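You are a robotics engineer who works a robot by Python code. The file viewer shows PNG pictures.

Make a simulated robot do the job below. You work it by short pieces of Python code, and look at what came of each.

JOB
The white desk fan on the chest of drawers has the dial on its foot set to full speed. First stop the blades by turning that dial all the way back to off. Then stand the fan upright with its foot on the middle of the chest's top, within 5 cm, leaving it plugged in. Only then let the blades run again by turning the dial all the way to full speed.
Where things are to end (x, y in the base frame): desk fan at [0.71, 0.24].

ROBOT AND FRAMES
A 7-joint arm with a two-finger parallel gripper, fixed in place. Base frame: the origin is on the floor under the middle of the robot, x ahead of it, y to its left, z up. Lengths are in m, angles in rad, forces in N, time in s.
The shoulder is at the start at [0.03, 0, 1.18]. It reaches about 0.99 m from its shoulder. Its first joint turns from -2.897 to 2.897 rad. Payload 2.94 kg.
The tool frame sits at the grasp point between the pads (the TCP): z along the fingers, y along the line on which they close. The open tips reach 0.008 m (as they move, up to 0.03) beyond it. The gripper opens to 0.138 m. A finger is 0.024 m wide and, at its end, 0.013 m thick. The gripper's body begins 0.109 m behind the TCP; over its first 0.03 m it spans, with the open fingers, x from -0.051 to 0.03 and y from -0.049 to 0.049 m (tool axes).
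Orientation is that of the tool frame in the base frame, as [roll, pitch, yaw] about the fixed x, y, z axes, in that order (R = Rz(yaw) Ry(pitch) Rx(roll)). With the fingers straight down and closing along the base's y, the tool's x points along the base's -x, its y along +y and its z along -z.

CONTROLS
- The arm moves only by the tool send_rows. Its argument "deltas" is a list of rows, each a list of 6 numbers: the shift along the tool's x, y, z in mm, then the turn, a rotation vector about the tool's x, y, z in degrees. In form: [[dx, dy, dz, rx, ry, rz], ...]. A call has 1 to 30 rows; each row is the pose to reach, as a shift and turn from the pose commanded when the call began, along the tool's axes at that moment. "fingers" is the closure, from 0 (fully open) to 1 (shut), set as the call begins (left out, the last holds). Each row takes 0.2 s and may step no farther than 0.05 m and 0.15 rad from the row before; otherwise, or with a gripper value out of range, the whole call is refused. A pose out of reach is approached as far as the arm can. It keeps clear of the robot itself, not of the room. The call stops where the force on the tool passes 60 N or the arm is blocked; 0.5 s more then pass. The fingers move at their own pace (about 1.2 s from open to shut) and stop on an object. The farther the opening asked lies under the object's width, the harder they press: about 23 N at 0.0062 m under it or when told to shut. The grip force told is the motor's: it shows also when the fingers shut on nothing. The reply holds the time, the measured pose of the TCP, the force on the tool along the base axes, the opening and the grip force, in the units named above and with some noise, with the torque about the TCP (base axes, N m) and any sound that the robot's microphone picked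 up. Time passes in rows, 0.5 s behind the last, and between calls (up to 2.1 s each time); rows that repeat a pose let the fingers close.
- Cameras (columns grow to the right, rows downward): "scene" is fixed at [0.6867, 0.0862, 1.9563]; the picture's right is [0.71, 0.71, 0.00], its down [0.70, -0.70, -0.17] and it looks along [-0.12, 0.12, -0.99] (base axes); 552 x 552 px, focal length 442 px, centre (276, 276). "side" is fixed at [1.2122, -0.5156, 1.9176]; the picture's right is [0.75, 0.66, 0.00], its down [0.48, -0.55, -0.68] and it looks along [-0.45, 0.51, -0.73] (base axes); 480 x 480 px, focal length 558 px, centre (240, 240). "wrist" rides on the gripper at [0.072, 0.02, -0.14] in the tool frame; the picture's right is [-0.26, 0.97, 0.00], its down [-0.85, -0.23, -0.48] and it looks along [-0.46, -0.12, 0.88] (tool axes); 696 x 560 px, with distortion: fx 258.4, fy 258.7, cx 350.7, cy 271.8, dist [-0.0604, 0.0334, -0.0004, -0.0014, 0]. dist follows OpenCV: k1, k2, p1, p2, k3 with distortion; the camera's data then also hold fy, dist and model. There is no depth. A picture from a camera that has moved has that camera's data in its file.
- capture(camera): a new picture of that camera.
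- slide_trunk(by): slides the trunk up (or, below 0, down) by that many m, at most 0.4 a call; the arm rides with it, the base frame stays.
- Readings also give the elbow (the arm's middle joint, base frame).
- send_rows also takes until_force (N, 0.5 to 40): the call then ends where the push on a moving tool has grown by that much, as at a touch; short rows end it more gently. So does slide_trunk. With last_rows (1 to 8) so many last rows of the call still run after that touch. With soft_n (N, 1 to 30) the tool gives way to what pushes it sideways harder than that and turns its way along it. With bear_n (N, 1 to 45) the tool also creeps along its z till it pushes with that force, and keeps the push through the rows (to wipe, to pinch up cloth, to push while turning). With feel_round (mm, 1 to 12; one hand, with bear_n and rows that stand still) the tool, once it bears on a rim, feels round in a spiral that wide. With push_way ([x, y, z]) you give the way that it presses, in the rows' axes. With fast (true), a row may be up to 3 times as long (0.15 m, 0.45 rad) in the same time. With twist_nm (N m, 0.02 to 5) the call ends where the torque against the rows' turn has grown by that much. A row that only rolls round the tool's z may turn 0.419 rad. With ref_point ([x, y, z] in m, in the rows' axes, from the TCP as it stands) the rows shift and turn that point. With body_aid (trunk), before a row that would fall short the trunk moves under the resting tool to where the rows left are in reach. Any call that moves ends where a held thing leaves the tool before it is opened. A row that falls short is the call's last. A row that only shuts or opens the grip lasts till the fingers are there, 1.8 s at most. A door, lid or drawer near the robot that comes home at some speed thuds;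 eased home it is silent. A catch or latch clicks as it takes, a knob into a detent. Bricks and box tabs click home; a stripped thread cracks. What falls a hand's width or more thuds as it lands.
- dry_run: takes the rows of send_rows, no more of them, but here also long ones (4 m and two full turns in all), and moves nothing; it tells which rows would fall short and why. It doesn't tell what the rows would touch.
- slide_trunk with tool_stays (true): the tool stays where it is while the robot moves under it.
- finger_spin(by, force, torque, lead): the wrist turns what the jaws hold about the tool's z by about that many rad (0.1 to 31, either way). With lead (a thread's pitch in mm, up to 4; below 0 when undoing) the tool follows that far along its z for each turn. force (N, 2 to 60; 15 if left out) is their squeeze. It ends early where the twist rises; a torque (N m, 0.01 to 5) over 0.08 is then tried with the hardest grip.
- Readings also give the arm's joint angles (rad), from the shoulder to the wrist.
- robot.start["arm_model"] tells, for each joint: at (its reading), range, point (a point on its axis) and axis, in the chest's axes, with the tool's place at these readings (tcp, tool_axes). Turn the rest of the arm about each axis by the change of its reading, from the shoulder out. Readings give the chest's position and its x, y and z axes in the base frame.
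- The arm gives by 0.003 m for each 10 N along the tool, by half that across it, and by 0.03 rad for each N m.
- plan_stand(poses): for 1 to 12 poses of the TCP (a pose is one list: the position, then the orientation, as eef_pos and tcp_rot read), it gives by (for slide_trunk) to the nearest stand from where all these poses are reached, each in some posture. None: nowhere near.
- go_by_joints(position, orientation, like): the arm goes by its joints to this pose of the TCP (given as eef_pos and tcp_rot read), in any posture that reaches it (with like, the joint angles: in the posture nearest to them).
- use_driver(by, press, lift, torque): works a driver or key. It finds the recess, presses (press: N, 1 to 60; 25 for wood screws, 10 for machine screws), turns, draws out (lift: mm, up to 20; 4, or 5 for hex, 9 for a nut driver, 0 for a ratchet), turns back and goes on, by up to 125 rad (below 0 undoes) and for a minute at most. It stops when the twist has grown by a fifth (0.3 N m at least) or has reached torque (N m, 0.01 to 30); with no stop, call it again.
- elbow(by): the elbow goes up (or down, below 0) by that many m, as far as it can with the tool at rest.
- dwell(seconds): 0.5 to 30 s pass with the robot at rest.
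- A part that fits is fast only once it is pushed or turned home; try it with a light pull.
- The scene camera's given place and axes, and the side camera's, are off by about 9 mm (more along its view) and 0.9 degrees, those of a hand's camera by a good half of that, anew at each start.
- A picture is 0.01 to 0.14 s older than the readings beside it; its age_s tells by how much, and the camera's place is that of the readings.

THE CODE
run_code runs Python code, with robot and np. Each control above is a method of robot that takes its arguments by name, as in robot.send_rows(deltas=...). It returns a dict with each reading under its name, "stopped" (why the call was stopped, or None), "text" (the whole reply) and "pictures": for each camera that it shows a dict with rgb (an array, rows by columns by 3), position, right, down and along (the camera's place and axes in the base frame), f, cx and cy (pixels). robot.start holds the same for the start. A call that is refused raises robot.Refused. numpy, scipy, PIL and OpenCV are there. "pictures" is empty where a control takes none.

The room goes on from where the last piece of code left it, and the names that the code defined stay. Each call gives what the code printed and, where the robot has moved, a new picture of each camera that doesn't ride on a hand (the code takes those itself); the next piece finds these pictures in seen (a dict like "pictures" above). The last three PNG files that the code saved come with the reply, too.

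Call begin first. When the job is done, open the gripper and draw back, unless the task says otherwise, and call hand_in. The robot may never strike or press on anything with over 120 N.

Request:
begin()

```text
The code runs in /workdir/runs/start0.
t: 0.0
eef_pos: [0.2037, 0.3962, 1.2048]
tcp_rot: [-3.14, 0.001, 3.14]
contact_force: [0.0, 0.1, 0.5]
ft_torque: [0.01, -0.04, -0.01]
gripper_width: 0.1382
grasp_force: 0.0
joint angles: [-1.117, 0.141, 0.044, 1.679, -0.007, 1.319, 1.162]
elbow: [0.0669, 0.0776, 1.5309]
trunk travel left (down, up): [-0.4, 0.054]
chest position: [0.0007, 0.0012, 1.1797]
chest axes: [[1.0, 0.0, 0.0], [0.0, 1.0, 0.0], [0.0, 0.0, 1.0]]
at 0 s; pictures: scene, side
```

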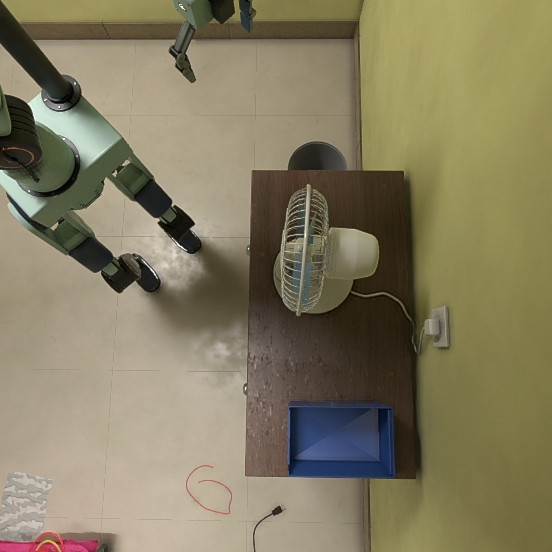

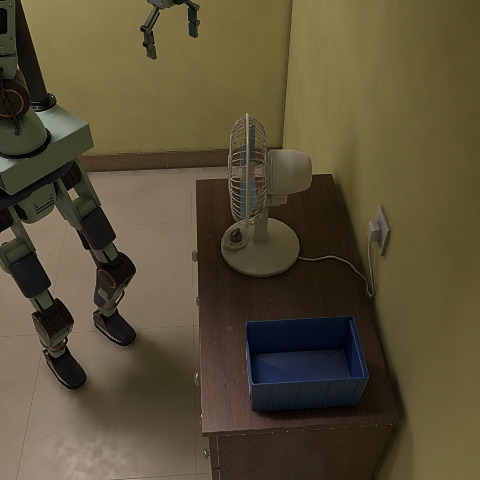

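```python
from PIL import Image
import cv2
s=robot.start
for k,v in s.items():
    if k not in('pictures',): print(k,v)
for k,p in s['pictures'].items():
    print(k,{a:b for a,b in p.items() if a!='rgb'})
def crop(img,x0,y0,x1,y1,sc,name):
    im=Image.fromarray(img[y0:y1,x0:x1]).resize(((x1-x0)*sc,(y1-y0)*sc),Image.BICUBIC); im.save(name)
crop(s['pictures']['scene']['rgb'],240,160,460,380,4,'a.png')
crop(s['pictures']['side']['rgb'],190,100,400,310,4,'b.png')
r=robot.capture(camera='wrist'); print({a:b for a,b in r['pictures']['wrist'].items() if a!='rgb'})
Image.fromarray(r['pictures']['wrist']['rgb']).save('c.png')
```

```text
stopped None
text t: 0.0
eef_pos: [0.2037, 0.3962, 1.2048]
tcp_rot: [-3.14, 0.001, 3.14]
contact_force: [0.0, 0.1, 0.5]
ft_torque: [0.01, -0.04, -0.01]
gripper_width: 0.1382
grasp_force: 0.0
joint angles: [-1.117, 0.141, 0.044, 1.679, -0.007, 1.319, 1.162]
elbow: [0.0669, 0.0776, 1.5309]
trunk travel left (down, up): [-0.4, 0.054]
chest position: [0.0007, 0.0012, 1.1797]
chest axes: [[1.0, 0.0, 0.0], [0.0, 1.0, 0.0], [0.0, 0.0, 1.0]]
t 0.0
eef_pos [0.2037, 0.3962, 1.2048]
tcp_rot [-3.14, 0.001, 3.14]
contact_force [0.0, 0.1, 0.5]
ft_torque [0.01, -0.04, -0.01]
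gripper_width 0.1382
grasp_force 0.0
joint angles [-1.117, 0.141, 0.044, 1.679, -0.007, 1.319, 1.162]
elbow [0.0669, 0.0776, 1.5309]
trunk travel left (down, up) [-0.4, 0.054]
chest position [0.0007, 0.0012, 1.1797]
chest axes [[1.0, 0.0, 0.0], [0.0, 1.0, 0.0], [0.0, 0.0, 1.0]]
arm_model {'at': [-1.11771, 0.14207, 0.04398, 1.67953, -0.00646, 1.31982, 1.16239], 'range': [[-2.86234, 2.86234], [-1.46608, 2.05949], [-2.56563, 2.56563], [0.03491, 2.56563], [-2.86234, 2.86234], [-2.00713, 2.00713], [-3.00197, 3.00197]], 'point': [[0.03, 0.0, -0.14], [0.03, 0.0, 0.0], [0.0367, 0.0138, 0.1069], [0.0658, 0.0769, 0.3515], [0.1124, 0.1842, 0.3569], [0.2039, 0.3958, 0.2979], [0.2039, 0.3959, 0.2279]], 'axis': [[0.0, 0.0, -1.0], [-0.8991, 0.4378, 0.0], [0.062, 0.1273, 0.9899], [-0.9172, 0.3983, 0.0062], [0.3844, 0.8892, -0.248], [-0.9179, 0.3968, 0.0], [0.0002, 0.0004, -1.0]], 'slides': [False, False, False, False, False, False, False], 'tcp': [0.204, 0.3959, 0.0259], 'tool_axes': [[-1.0, -0.0003, -0.0002], [-0.0003, 1.0, 0.0004], [0.0002, 0.0004, -1.0]]}
scene {'position': array([0.6867, 0.0862, 1.9563]), 'right': array([0.7074, 0.7068, 0.    ]), 'down': array([ 0.6964, -0.697 , -0.1708]), 'along': array([-0.1207,  0.1208, -0.9853]), 'f': 441.8, 'cx': 276.0, 'cy': 276.0, 'age_s': 0.09}
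wrist {'position': array([0.1313, 0.4162, 1.3454]), 'right': array([2.62e-01, 9.65e-01, 9.00e-04]), 'down': array([ 0.8488, -0.2309,  0.4755]), 'along': array([ 0.4591, -0.1238, -0.8798]), 'f': 258.4, 'cx': 350.7, 'cy': 271.8, 'fy': 258.7, 'dist': array([-0.0604,  0.0334, -0.0004, -0.0014,  0.    ]), 'model': 'radial', 'age_s': 0.052}
side {'position': array([ 1.2122, -0.5156,  1.9176]), 'right': array([0.7533, 0.6577, 0.    ]), 'down': array([ 0.4807, -0.5506, -0.6825]), 'along': array([-0.4489,  0.5141, -0.7309]), 'f': 557.7, 'cx': 240.0, 'cy': 240.0, 'age_s': 0.117}
{'position': array([0.1313, 0.4162, 1.3454]), 'right': array([2.62e-01, 9.65e-01, 9.00e-04]), 'down': array([ 0.8488, -0.2309,  0.4755]), 'along': array([ 0.4591, -0.1238, -0.8798]), 'f': 258.4, 'cx': 350.7, 'cy': 271.8, 'fy': 258.7, 'dist': array([-0.0604,  0.0334, -0.0004, -0.0014,  0.    ]), 'model': 'radial', 'age_s': 0.044}
at 2 s; pictures: a.png, b.png, c.png
```

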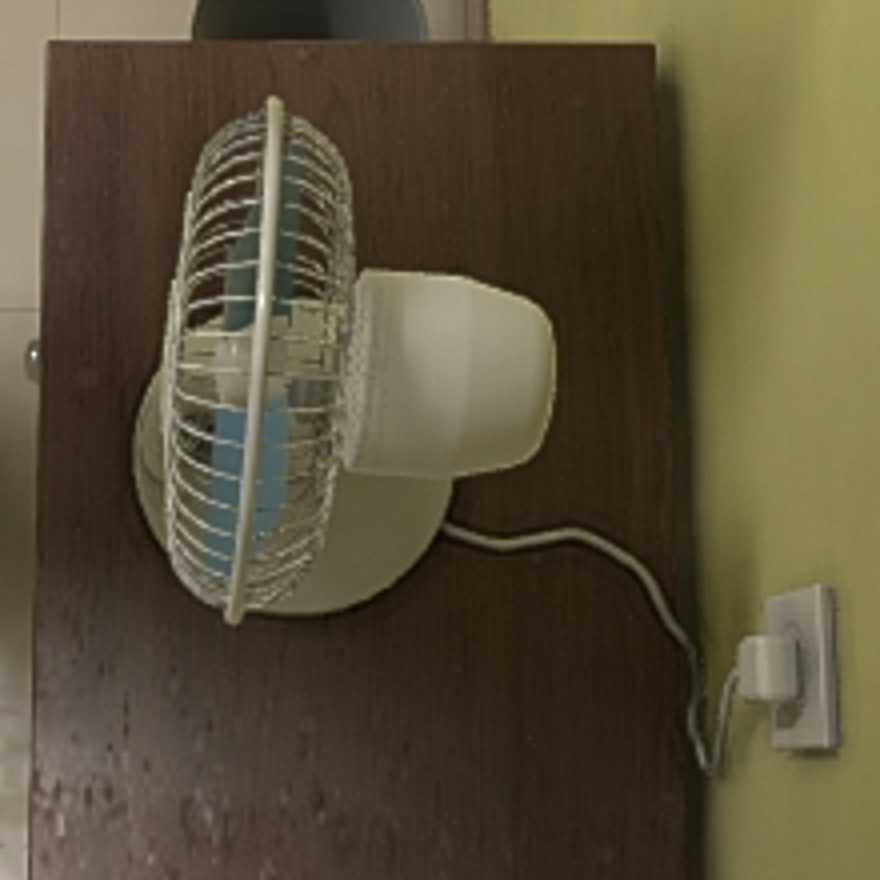

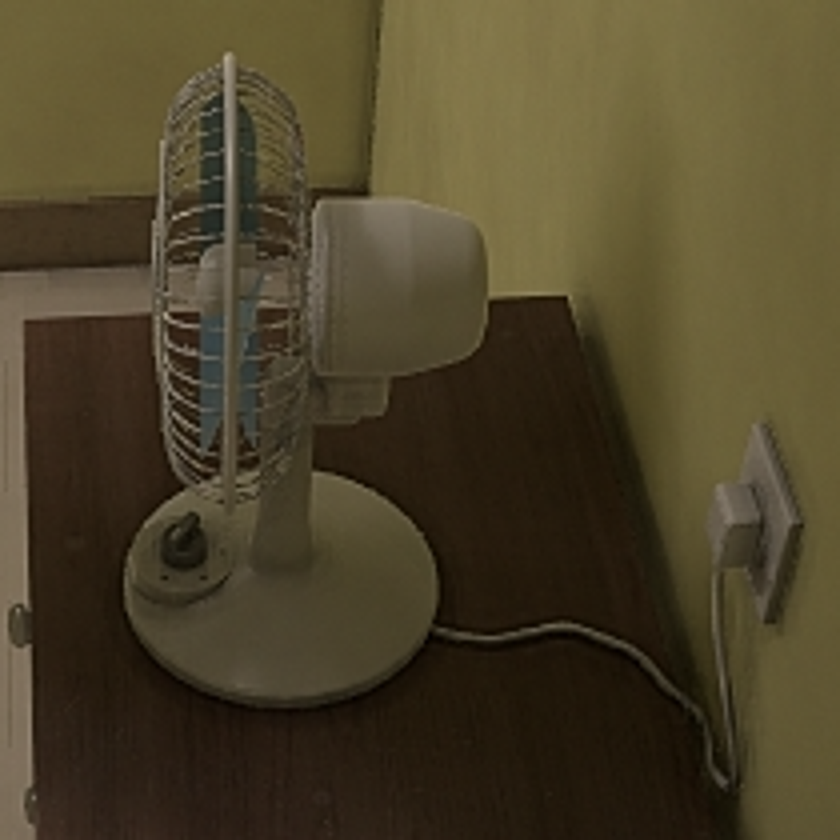

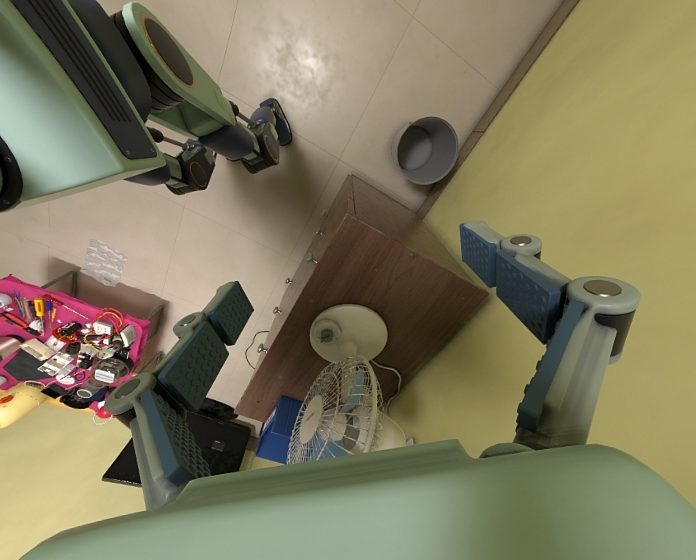

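```python
from scipy.spatial.transform import Rotation as Rot
np.set_printoptions(precision=4,suppress=True)
def ray(p,u,v):
    if 'dist' in p:
        K=np.array([[p['f'],0,p['cx']],[0,p['fy'],p['cy']],[0,0,1.]])
        x,y=cv2.undistortPointsIter(np.array([[[u,v]]],float),K,np.array(p['dist'],float),None,None,(3,50,1e-9))[0,0]
    else: x,y=(u-p['cx'])/p['f'],(v-p['cy'])/p['f']
    d=np.array(p['along'])+x*np.array(p['right'])+y*np.array(p['down'])
    return np.array(p['position']),d/np.linalg.norm(d)
def proj(p,X):
    X=np.atleast_2d(X)-p['position']
    c=np.stack([X@p['right'],X@p['down'],X@p['along']],1)
    x,y=c[:,0]/c[:,2],c[:,1]/c[:,2]
    if 'dist' in p:
        k1,k2,p1,p2,k3=p['dist']; r2=x*x+y*y; g=1+k1*r2+k2*r2*r2
        x,y=x*g+2*p1*x*y+p2*(r2+2*x*x), y*g+p1*(r2+2*y*y)+2*p2*x*y
    return np.stack([p['f']*x+p['cx'],p.get('fy',p['f'])*y+p['cy']],1)
def tri(*obs):
    A=np.zeros((3,3));b=np.zeros(3);rs=[]
    for p,u,v in obs:
        o,d=ray(p,u,v);M=np.eye(3)-np.outer(d,d);A+=M;b+=M@o;rs.append((o,M))
    X=np.linalg.solve(A,b)
    return X,np.array([np.linalg.norm(M@(X-o)) for o,M in rs])
def onz(p,u,v,z):
    o,d=ray(p,u,v);return o+d*(z-o[2])/d[2]
S0=s['pictures']['scene'];D0=s['pictures']['side'];W0=r['pictures']['wrist']
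print('corners')
print(tri((S0,252,170.5),(D0,196,180),(W0,348,213)))
print(tri((S0,404,171),(D0,332,174),(W0,489,293)))
print(tri((S0,245.5,476),(D0,202,432),(W0,236,413)))
print(tri((S0,416,478),(D0,403,419)))
print('dial',tri((D0,236,236),(W0,326,334)))
print('cage top',tri((S0,306,236),(D0,248,143)))
print('motor back',tri((S0,378,255),(D0,311,172)))
print('foot',tri((S0,313,273),(D0,260,247),(W0,348,334)))
crop(W0['rgb'],270,290,430,470,5,'c.png')
```

```text
corners
(array([0.2771, 0.3755, 0.806 ]), array([0.0191, 0.015 , 0.0043]))
(array([0.5718, 0.67  , 0.8043]), array([0.0212, 0.0151, 0.0076]))
(array([ 0.8372, -0.185 ,  0.81  ]), array([0.0108, 0.0132, 0.0026]))
(array([1.1323, 0.108 , 0.8129]), array([0.0097, 0.0097]))
dial (array([0.5415, 0.2394, 0.8524]), array([0.002, 0.002]))
cage top (array([0.565 , 0.2711, 1.1486]), array([0.0119, 0.0119]))
motor back (array([0.6851, 0.3617, 1.0753]), array([0.0142, 0.0142]))
foot (array([0.5979, 0.2882, 0.8096]), array([0.0176, 0.0122, 0.0057]))
at 2 s; pictures: c.png
```

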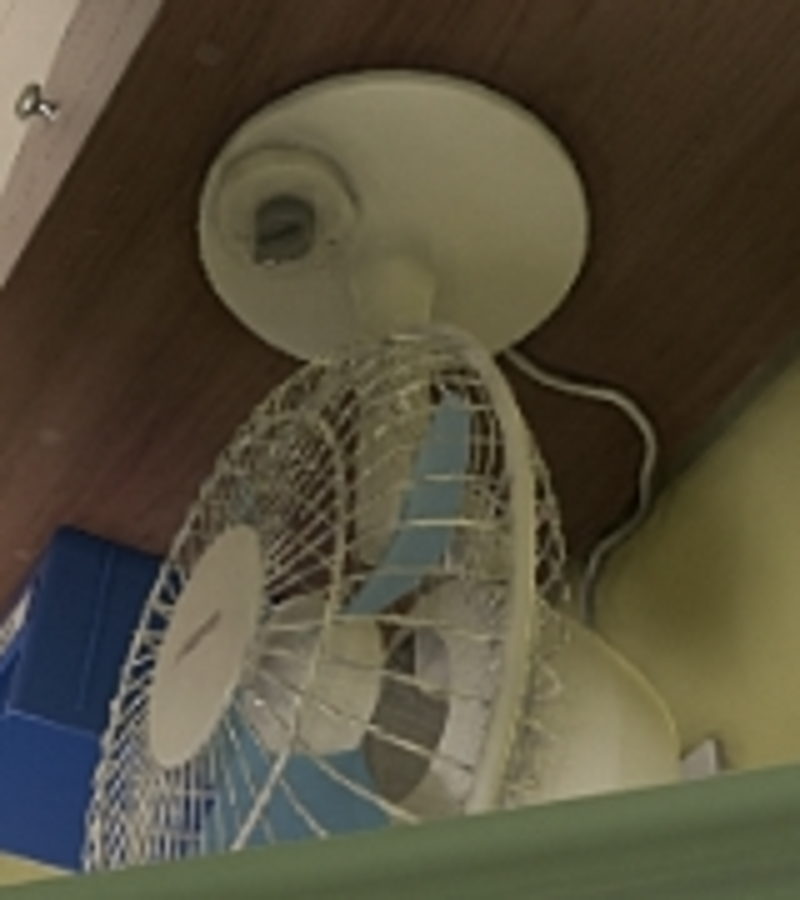

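```python
def RM(rpy): return Rot.from_euler('xyz',rpy).as_matrix()
def RPY(R): return Rot.from_matrix(R).as_euler('xyz')
ST={'r':r}
def upd(r,show=True):
    ST['r']=r
    if show:
        print({k:r[k] for k in ('t','eef_pos','tcp_rot','contact_force','ft_torque','gripper_width','grasp_force','stopped','joint angles','elbow') if k in r})
        ex=[l for l in r['text'].split('\n') if l.split(':')[0] not in ('t','eef_pos','tcp_rot','contact_force','ft_torque','gripper_width','grasp_force','joint angles','elbow','trunk travel left (down, up)','chest position','chest axes')]
        if ex: print('  >>',ex)
    return r
def cur():
    r=ST['r'];return np.array(r['eef_pos']),RM(r['tcp_rot'])
def ori(az,pitch,roll=0):
    # tool z heads along azimuth az (deg), pitched down by pitch; tool x up-ish at roll 0
    a,p=np.radians([az,pitch])
    z=np.array([np.cos(a)*np.cos(p),np.sin(a)*np.cos(p),-np.sin(p)])
    x=np.array([np.cos(a)*np.sin(p),np.sin(a)*np.sin(p),np.cos(p)])
    R=np.stack([x,np.cross(z,x),z],1)
    return R@Rot.from_rotvec([0,0,np.radians(roll)]).as_matrix()
def row(p0,R0,p,R):
    return list(map(float,np.r_[R0.T@(p-p0)*1000,np.degrees(Rot.from_matrix(R0.T@R).as_rotvec())]))
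def lin(p0,R0,p,R,ds=0.03,da=0.1):
    rv=Rot.from_matrix(R0.T@R).as_rotvec()
    n=int(max(1,np.ceil(np.linalg.norm(p-p0)/ds),np.ceil(np.linalg.norm(rv)/da)))
    return [(p0+(p-p0)*i/n,R0@Rot.from_rotvec(rv*i/n).as_matrix()) for i in range(1,n+1)]
def dry(poses):
    p0,R0=cur()
    d=robot.dry_run(deltas=[row(p0,R0,p,R) for p,R in poses]);print(d['text'])
    return d
print(RPY(ori(0,90)), cur()[1])
for p,R in [(np.array([.42,.16,.98]),ori(42,35)),(np.array([.42,.16,.98]),ori(42,50)),(np.array([.40,.22,.98]),ori(15,40))]:
    dry([(p,R)])
    print(robot.plan_stand(poses=[list(p)+list(RPY(R))])['text'])
```

```text
Traceback (most recent call last):
  File "code3", line 31, in <module>
    print(RPY(ori(0,90)), cur()[1])
                          ~~~^^
  File "code3", line 13, in cur
    r=ST['r'];return np.array(r['eef_pos']),RM(r['tcp_rot'])
                              ~^^^^^^^^^^^
KeyError: 'eef_pos'
at 2 s; pictures: none, as the robot has not moved
```

```python
print(r.keys())
ST['r']=s
print(RPY(ori(0,90)), cur()[1])
for p,R in [(np.array([.42,.16,.98]),ori(42,35)),(np.array([.42,.16,.98]),ori(42,50)),(np.array([.40,.22,.98]),ori(15,40))]:
    dry([(p,R)])
    print(robot.plan_stand(poses=[list(map(float,list(p)+list(RPY(R))))])['text'])
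```

```text
dict_keys(['stopped', 'text', 'taken', 'pictures'])
[3.1416 0.     0.    ] [[-1.      0.0016  0.001 ]
 [ 0.0016  1.     -0.0016]
 [-0.001  -0.0016 -1.    ]]
would fall short: row 1 (row 1: joint 4 at its end (1 is at the shoulder); short by 0.126 m and 0.803 rad; the last pose is in reach with the trunk moved by -0.2 m; with body_aid the robot looks for a place from which the rows are in reach)
by: -0.2
would fall short: row 1 (row 1: joint 4 at its end (1 is at the shoulder); short by 0.015 m and 0.105 rad; the last pose is in reach with the trunk moved by -0.05 m; with body_aid the robot looks for a place from which the rows are in reach)
by: -0.1
would fall short: row 1 (row 1: joint 4 at its end (1 is at the shoulder); short by 0.138 m and 1.152 rad; the last pose is in reach with the trunk moved by -0.15 m; with body_aid the robot looks for a place from which the rows are in reach)
by: -0.2
at 4 s; pictures: scene, side
```

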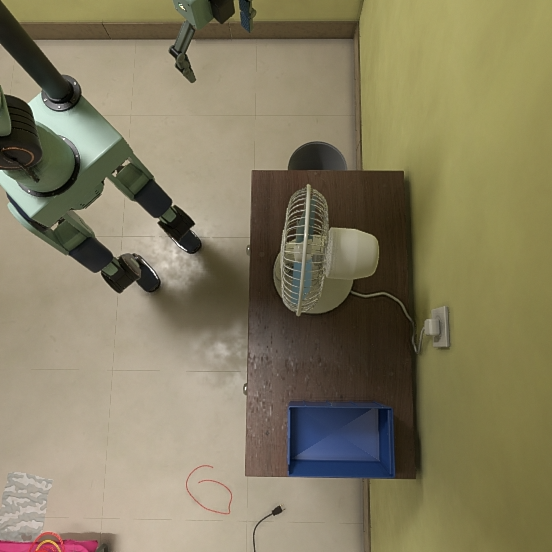

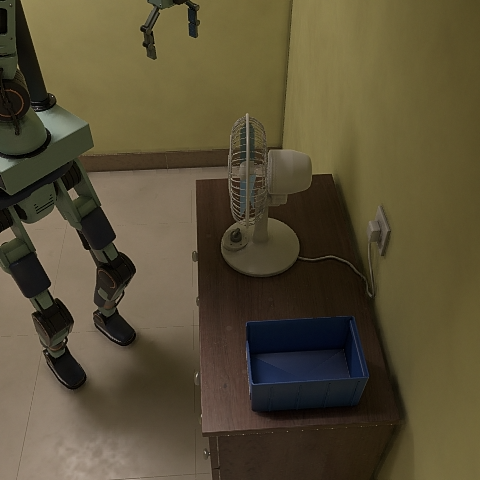

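```python
CMD={}
def setcmd(): CMD['p'],CMD['R']=cur()
setcmd()
def send(poses,show=True,**kw):
    p0,R0=CMD['p'],CMD['R']
    r=robot.send_rows(deltas=[row(p0,R0,p,R) for p,R in poses],**kw)
    upd(r,show)
    p,R=cur()
    if r['stopped'] or np.linalg.norm(p-poses[-1][0])>0.01: setcmd(); 
    else: CMD['p'],CMD['R']=poses[-1]
    return r
def move(p,R=None,ds=0.03,da=0.1,**kw):
    p=np.array(p,float)
    if R is None: R=CMD['R']
    P=lin(CMD['p'],CMD['R'],p,R,ds,da)
    for i in range(0,len(P),30):
        r=send(P[i:i+30],**kw)
        if r['stopped']: break
    return r
def cap(name=None,cam='wrist'):
    p=robot.capture(camera=cam)['pictures'][cam]
    if name: Image.fromarray(p['rgb']).save(name)
    return p
R1=ori(42,88,180)
dry([(np.array([.33,.22,1.2]),R1),(np.array([.41,.13,1.15]),R1),(np.array([.41,.13,1.0]),R1)])
```

```text
every row is in reach
at 6 s; pictures: scene, side
```

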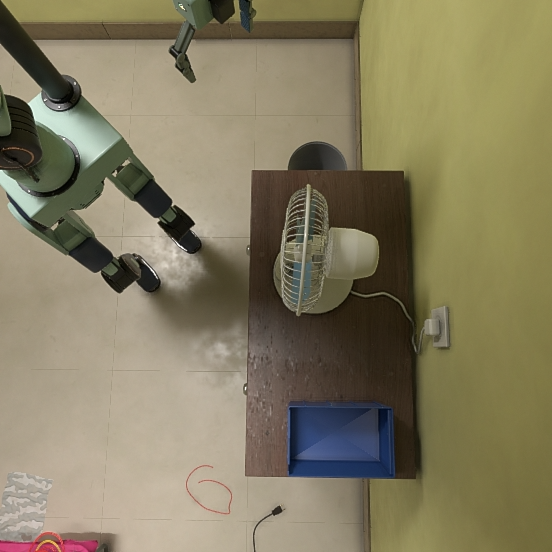

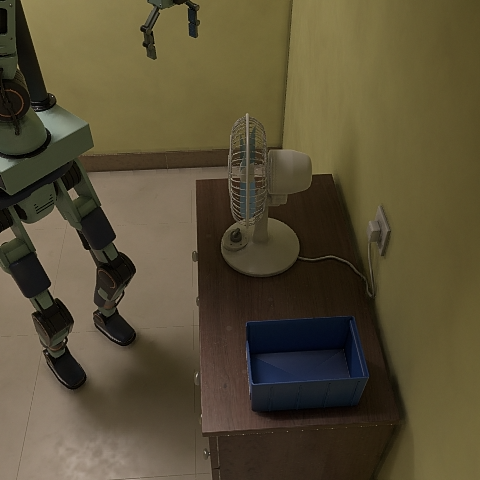

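```python
move([.33,.22,1.2],R1); move([.41,.13,1.15]); W1=cap('a.png'); move([.41,.13,1.0]); W2=cap('b.png')
```

```text
{'t': 10.5, 'eef_pos': [0.3298, 0.2211, 1.1997], 'tcp_rot': [3.133, 0.033, -2.406], 'contact_force': [-0.5, -0.1, -0.1], 'ft_torque': [-0.04, -0.02, -0.01], 'gripper_width': 0.1382, 'grasp_force': 0.1, 'stopped': None, 'joint angles': [-0.806, -0.044, -0.176, 1.908, 0.005, 1.244, -0.108], 'elbow': [0.0473, 0.0098, 1.5414]}
  >> ["joints allow a turn about the tool's z of: [2.967, -2.793]"]
{'t': 12.2, 'eef_pos': [0.4097, 0.1301, 1.1509], 'tcp_rot': [3.139, 0.036, -2.407], 'contact_force': [0.1, -0.9, -0.3], 'ft_torque': [0.01, 0.0, -0.01], 'gripper_width': 0.1382, 'grasp_force': 0.1, 'stopped': None, 'joint angles': [-0.628, 0.077, -0.326, 1.923, 0.047, 1.114, -0.452], 'elbow': [0.084, 0.0265, 1.5385]}
  >> ["joints allow a turn about the tool's z of: [3.491, -2.443]"]
{'t': 14.0, 'eef_pos': [0.4114, 0.1295, 1.0006], 'tcp_rot': [3.139, 0.033, -2.406], 'contact_force': [0.8, 0.4, 0.2], 'ft_torque': [0.01, 0.0, -0.02], 'gripper_width': 0.1382, 'grasp_force': 0.0, 'stopped': None, 'joint angles': [-0.565, 0.311, -0.279, 2.126, 0.155, 0.695, -0.555], 'elbow': [0.1547, 0.0668, 1.5139]}
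  >> ["joints allow a turn about the tool's z of: [4.363, -3.491]"]
at 14 s; pictures: scene, side, a.png, b.png
```

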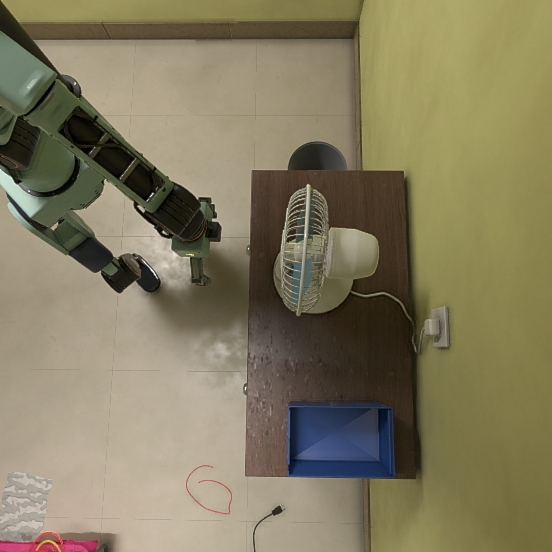

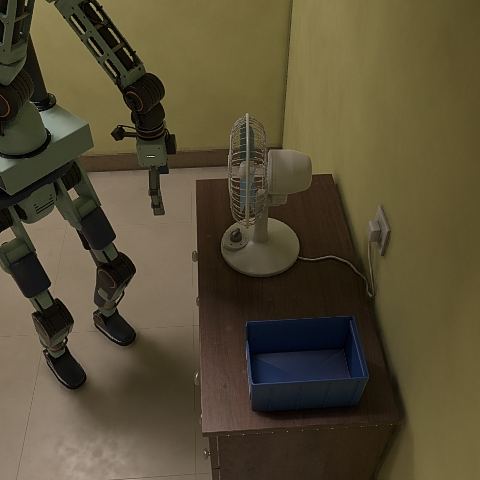

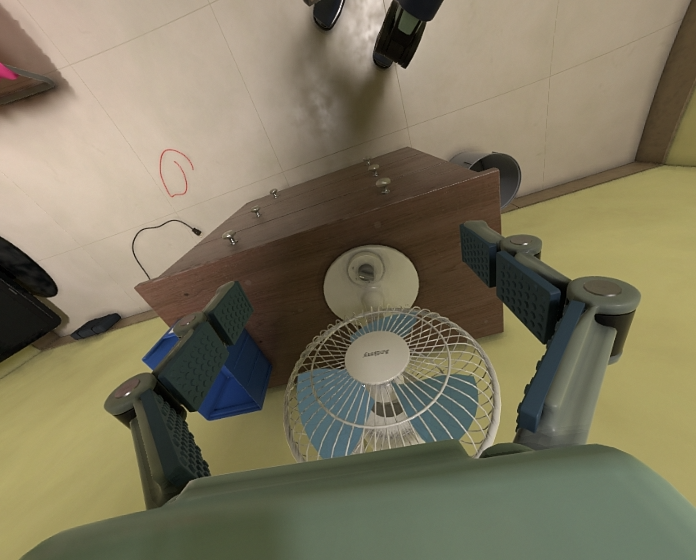

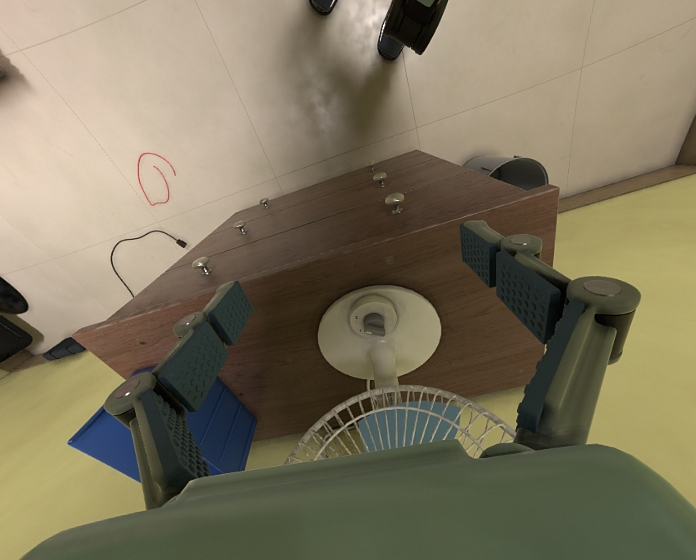

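```python
def cropg(p,x0,y0,x1,y1,sc,name,step=10,gain=1.0):
    img=p['rgb'][y0:y1,x0:x1]
    img=np.clip(img.astype(float)*gain,0,255).astype(np.uint8)
    im=cv2.resize(img,None,fx=sc,fy=sc,interpolation=cv2.INTER_CUBIC)
    for x in range((x0//step+1)*step,x1,step):
        X=int((x-x0+.5)*sc); cv2.line(im,(X,0),(X,8),(255,255,0),1); cv2.putText(im,str(x),(X-12,20),0,.38,(255,255,0),1)
    for y in range((y0//step+1)*step,y1,step):
        Y=int((y-y0+.5)*sc); cv2.line(im,(0,Y),(8,Y),(255,255,0),1); cv2.putText(im,str(y),(10,Y+4),0,.38,(255,255,0),1)
    Image.fromarray(im).save(name)
cropg(W2,310,275,450,415,6,'a.png',gain=1.3)
cropg(W1,280,235,510,465,4,'b.png',20,gain=1.2)
print('corner',tri((W0,348,213),(W1,499,168.5),(W2,558.5,186)))
print('corner',tri((W0,236,413),(W1,135.5,287),(W2,73,335)))
print('corner',tri((W0,489,293),(W1,503,332)))
print('knob',tri((W0,326,335),(W1,366,272),(W2,374,324)))
print('badge',tri((W0,311,418),(W1,377,358)))
```

```text
corner (array([0.2766, 0.3711, 0.7985]), array([0.0003, 0.0001, 0.0002]))
corner (array([ 0.8499, -0.1956,  0.8015]), array([0.0023, 0.0023, 0.0022]))
corner (array([0.5741, 0.6679, 0.7968]), array([0.0027, 0.0027]))
knob (array([0.55  , 0.2397, 0.852 ]), array([0.0028, 0.0013, 0.0016]))
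badge (array([0.5408, 0.2333, 1.0736]), array([0.0018, 0.0018]))
at 14 s; pictures: a.png, b.png
```

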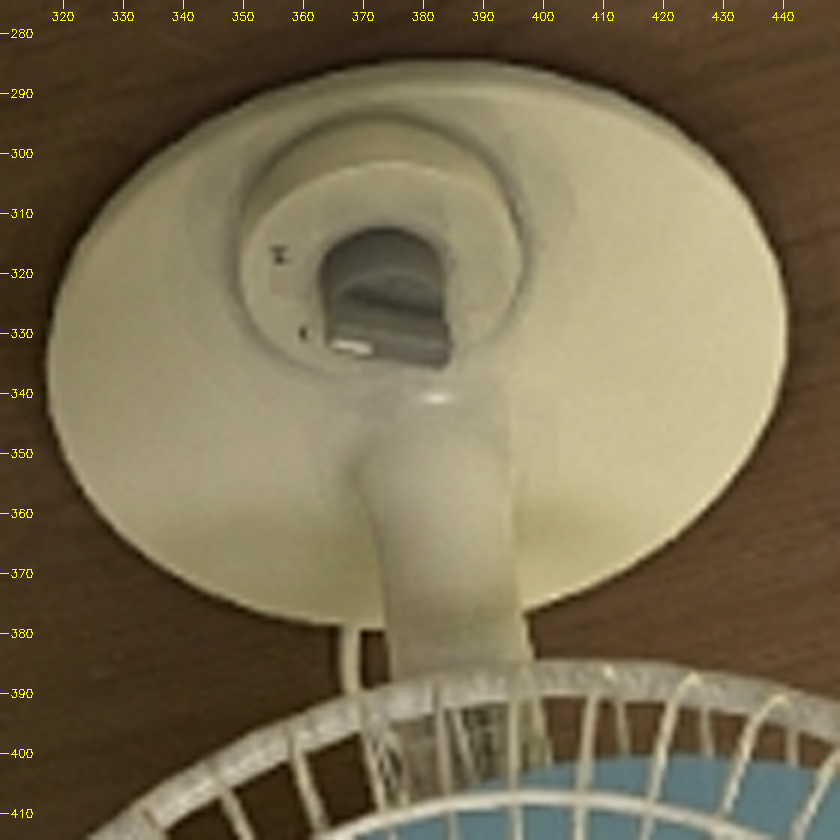

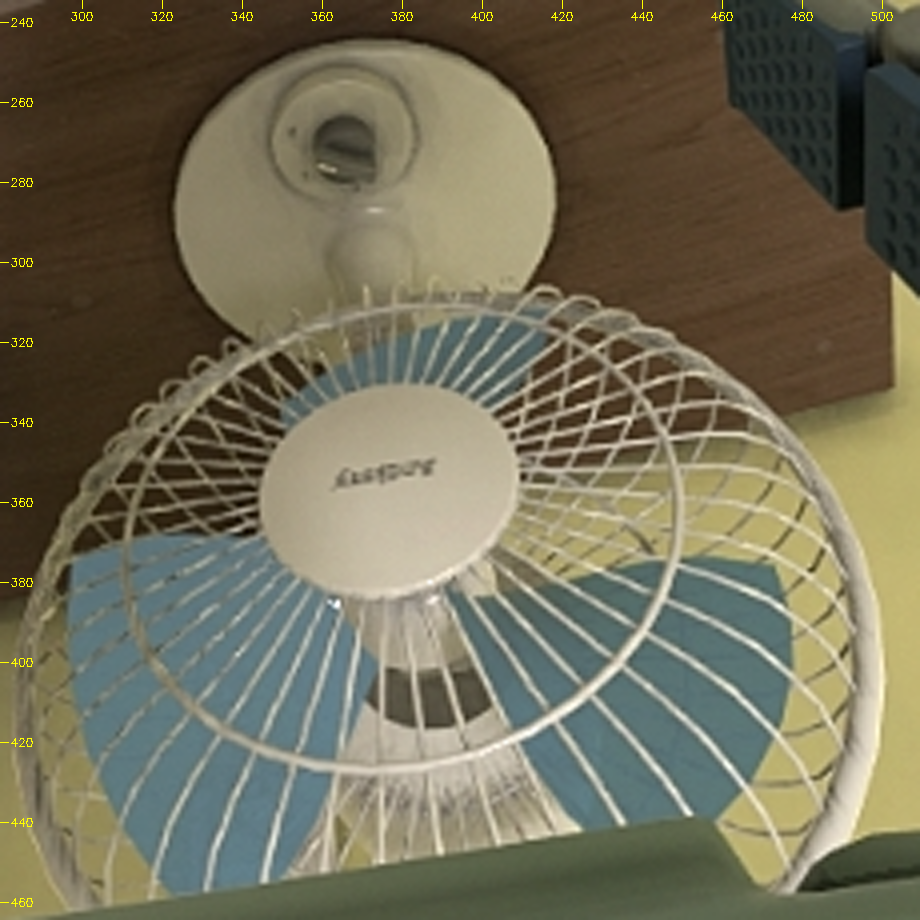

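```python
move([.455,.165,0.90],ori(42,85,180)); W3=cap(); 
move([.53,.085,0.90],ori(75,82,180)); W4=cap();
K0=np.array([.55,.24,.85])
def cropat(p,X,h,sc,name,step=10,gain=1.3):
    u,v=proj(p,X)[0].round().astype(int); cropg(p,max(u-h,0),max(v-h,0),u+h,v+h,sc,name,step,gain)
cropat(W3,K0,50,9,'a.png');cropat(W4,K0,50,9,'b.png');Image.fromarray(W4['rgb']).save('c.png')
```

```text
{'t': 17.4, 'eef_pos': [0.4547, 0.1657, 0.9011], 'tcp_rot': [-3.141, 0.086, -2.405], 'contact_force': [0.1, 0.8, -0.9], 'ft_torque': [0.03, 0.0, -0.01], 'gripper_width': 0.1382, 'grasp_force': 0.0, 'stopped': None, 'joint angles': [-0.487, 0.604, -0.162, 2.023, 0.284, 0.457, -0.632], 'elbow': [0.2389, 0.1061, 1.4583]}
  >> ["joints allow a turn about the tool's z of: [4.363, -3.491]"]
{'t': 19.2, 'eef_pos': [0.5306, 0.0857, 0.8982], 'tcp_rot': [3.141, 0.139, -1.829], 'contact_force': [0.1, -0.5, 0.3], 'ft_torque': [-0.03, -0.02, -0.04], 'gripper_width': 0.1382, 'grasp_force': 0.0, 'stopped': None, 'joint angles': [-0.038, 0.709, 0.079, 1.801, 0.147, 0.592, -1.337], 'elbow': [0.29, 0.0115, 1.4299]}
  >> ["joints allow a turn about the tool's z of: [5.061, -2.618]"]
at 19 s; pictures: scene, side, a.png, b.png, c.png
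```

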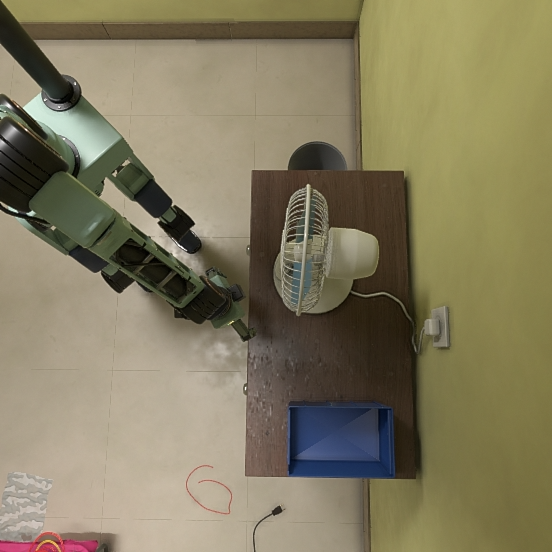

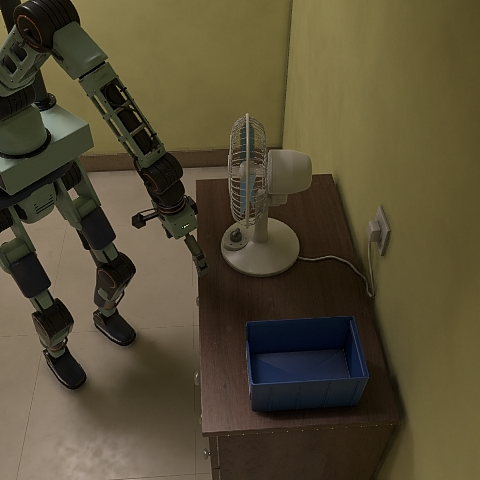

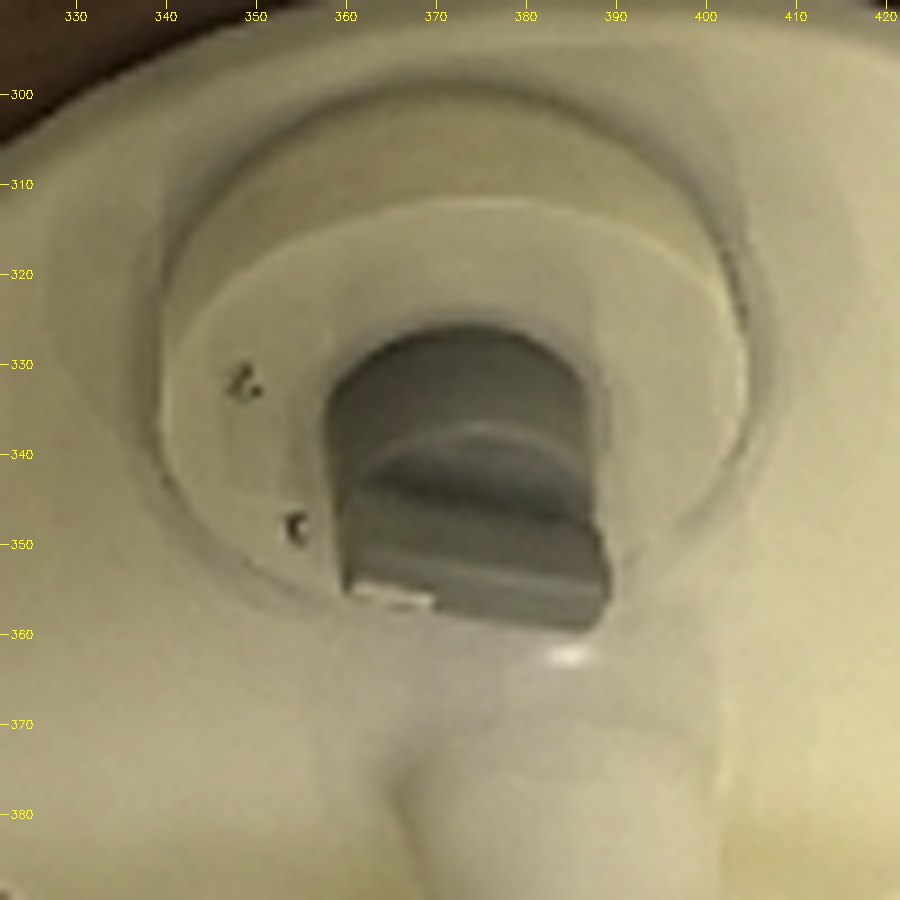

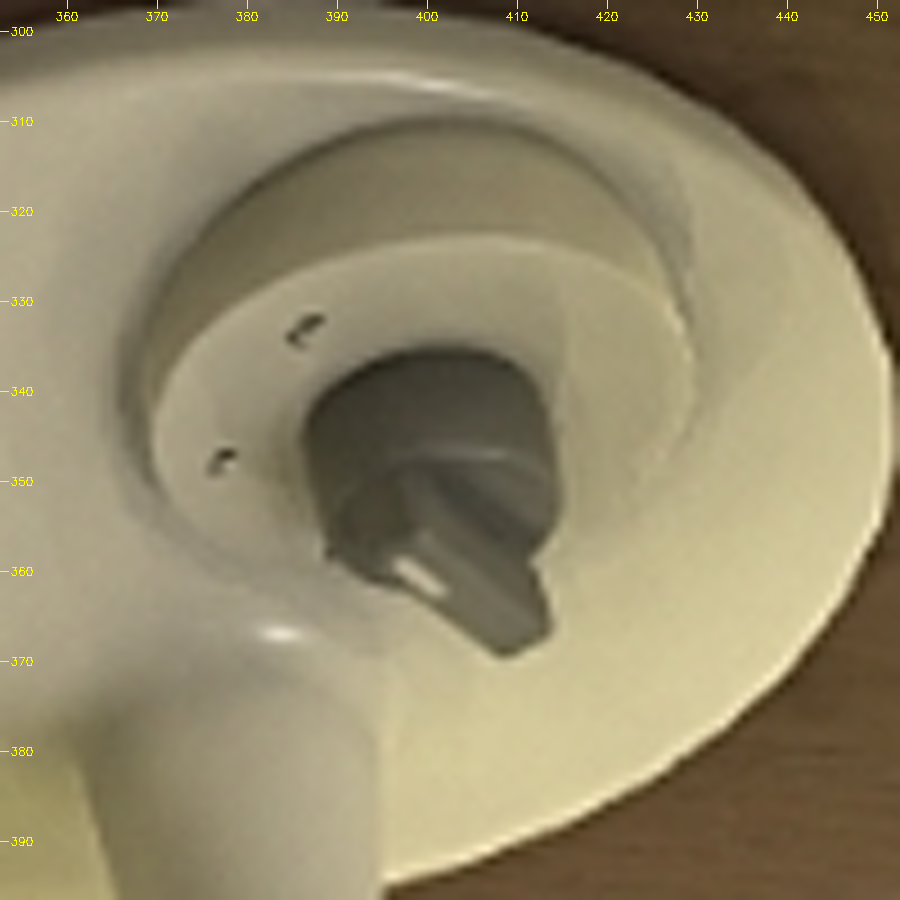

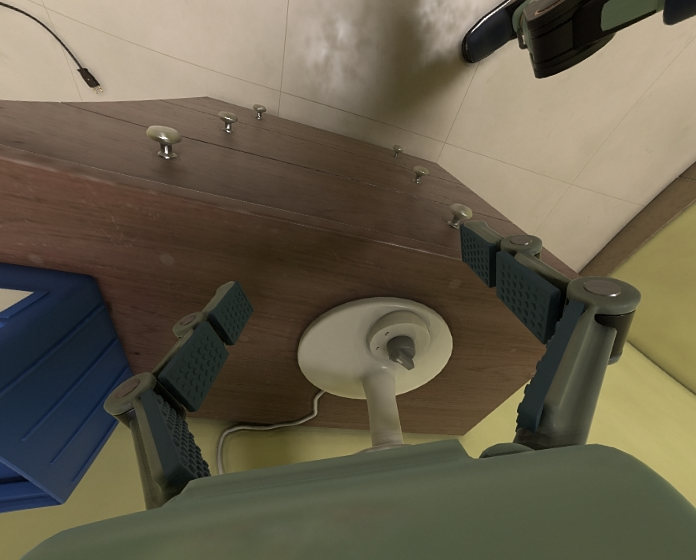

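```python
move([.455,.165,0.90],ori(42,85,180),show=False)
move([.41,.25,0.90],ori(5,85,180),show=False); W5=cap();
move([.41,.32,0.90],ori(-28,85,180)); W6=cap();
cropat(W5,K0,50,9,'a.png');cropat(W6,K0,50,9,'b.png');Image.fromarray(W6['rgb']).save('c.png')
```

```text
{'t': 26.7, 'eef_pos': [0.4099, 0.3197, 0.9014], 'tcp_rot': [-3.139, 0.085, 2.649], 'contact_force': [0.2, -0.2, 0.3], 'ft_torque': [-0.03, 0.01, 0.02], 'gripper_width': 0.1382, 'grasp_force': 0.1, 'stopped': None, 'joint angles': [-1.199, 0.789, -0.599, 1.82, 0.545, 0.675, 0.812], 'elbow': [0.1479, 0.25, 1.4123]}
  >> ["joints allow a turn about the tool's z of: [2.618, -5.061]"]
at 27 s; pictures: scene, side, a.png, b.png, c.png
```

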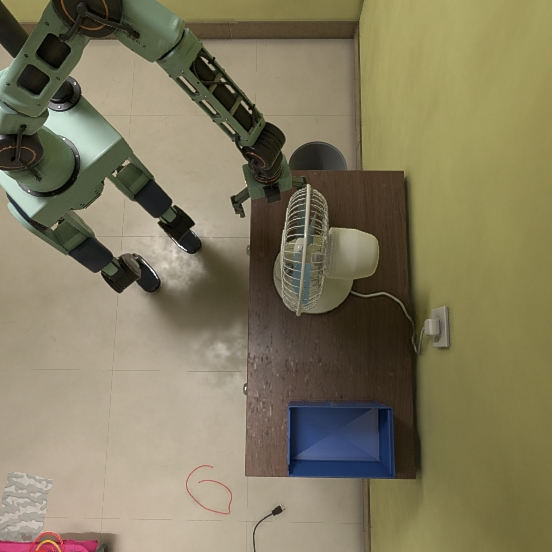

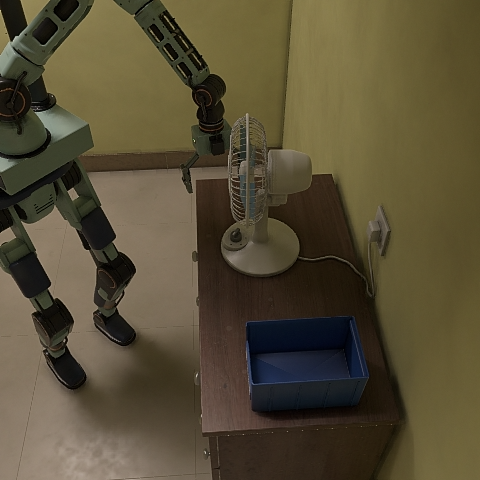

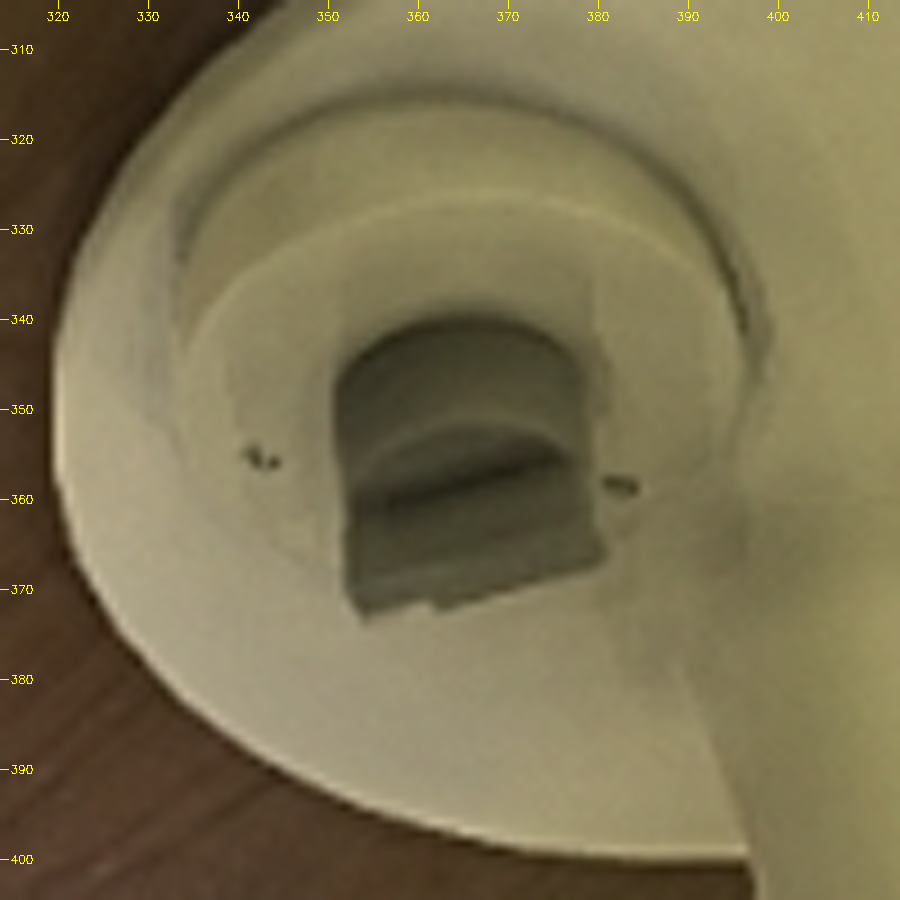

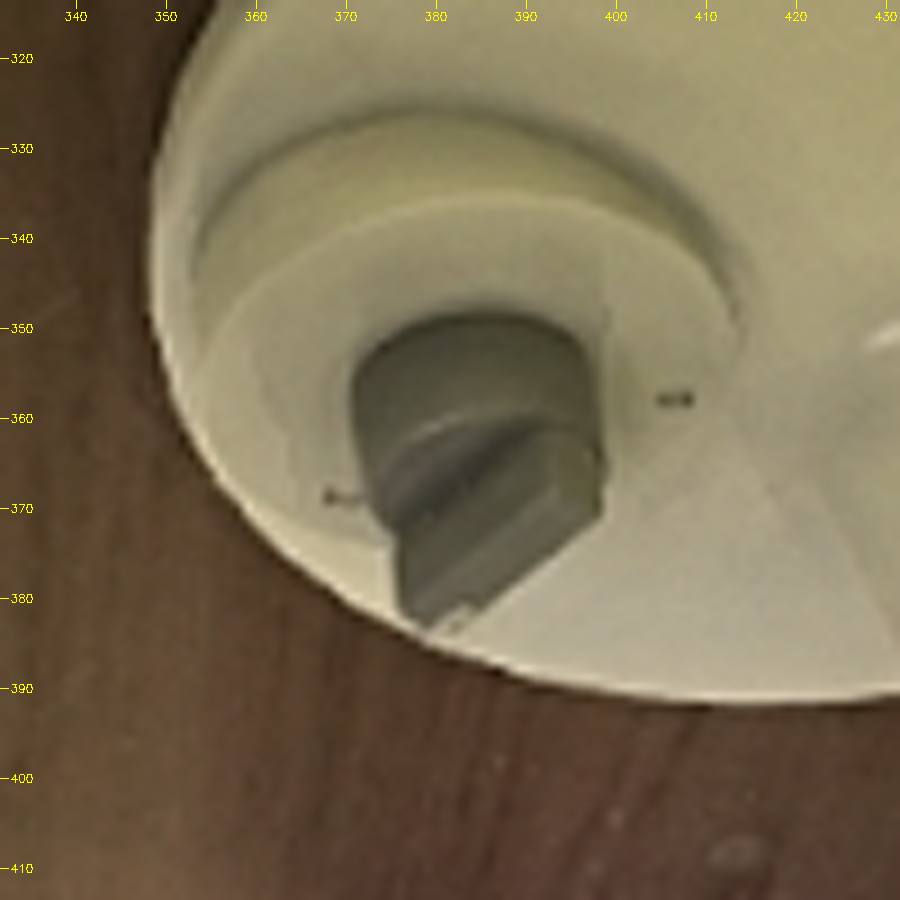

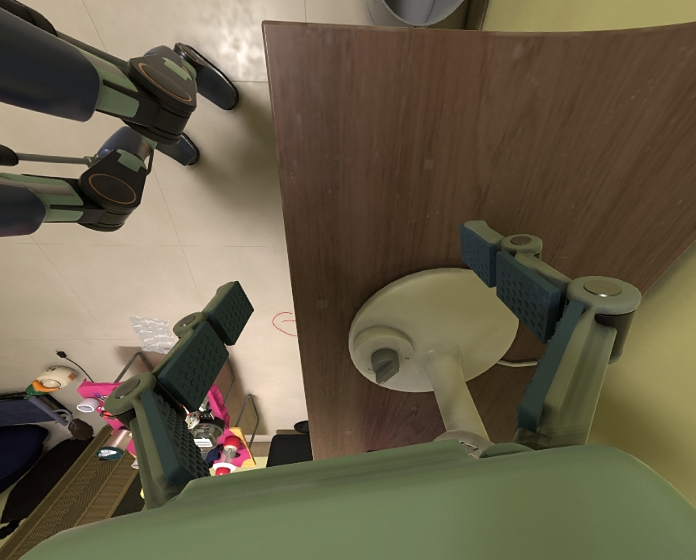

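```python
move([.39,.25,0.90],ori(5,85,180),show=False)
move([.44,.15,0.90],ori(42,85,180))
from scipy.optimize import least_squares
obs={'m3':[(W2,356,317),(W3,348.7,332),(W4,386.5,333.2),(W5,342.5,355.5)],
'm2':[(W2,360,330),(W3,354.5,348),(W4,377.2,347.8)],
'm0':[(W5,382.5,358.7),(W6,406.6,358)],
'ptr':[(W2,368.3,332.3),(W3,365.3,355.6),(W4,399.2,360.6),(W6,382,382.3)],
'c1':[(W0,348,213),(W1,499,168.5),(W2,558.5,186),(W6,263,21)],
}
for k,o in obs.items(): print(k,tri(*o))
cropg(W6,240,0,300,60,10,'a.png');cropg(W2,530,160,590,220,10,'b.png');cropg(W1,470,140,530,200,10,'c.png')
```

```text
{'t': 32.5, 'eef_pos': [0.4402, 0.1507, 0.8995], 'tcp_rot': [3.139, 0.085, -2.404], 'contact_force': [0.5, -0.7, 0.6], 'ft_torque': [-0.03, 0.0, 0.01], 'gripper_width': 0.1382, 'grasp_force': 0.2, 'stopped': None, 'joint angles': [-0.44, 0.571, -0.129, 2.091, 0.264, 0.417, -0.642], 'elbow': [0.2342, 0.0908, 1.4636]}
  >> ["joints allow a turn about the tool's z of: [4.363, -3.491]"]
m3 (array([0.5573, 0.2156, 0.8429]), array([0.0012, 0.0015, 0.0012, 0.0019]))
m2 (array([0.578 , 0.2336, 0.8426]), array([0.0013, 0.0013, 0.0005]))
m0 (array([0.5773, 0.2582, 0.8369]), array([0.0001, 0.0001]))
ptr (array([0.5558, 0.2336, 0.8683]), array([0.0011, 0.0006, 0.0005, 0.0008]))
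c1 (array([0.2755, 0.3717, 0.7991]), array([0.0011, 0.0014, 0.0012, 0.0035]))
at 33 s; pictures: scene, side, a.png, b.png, c.png
```

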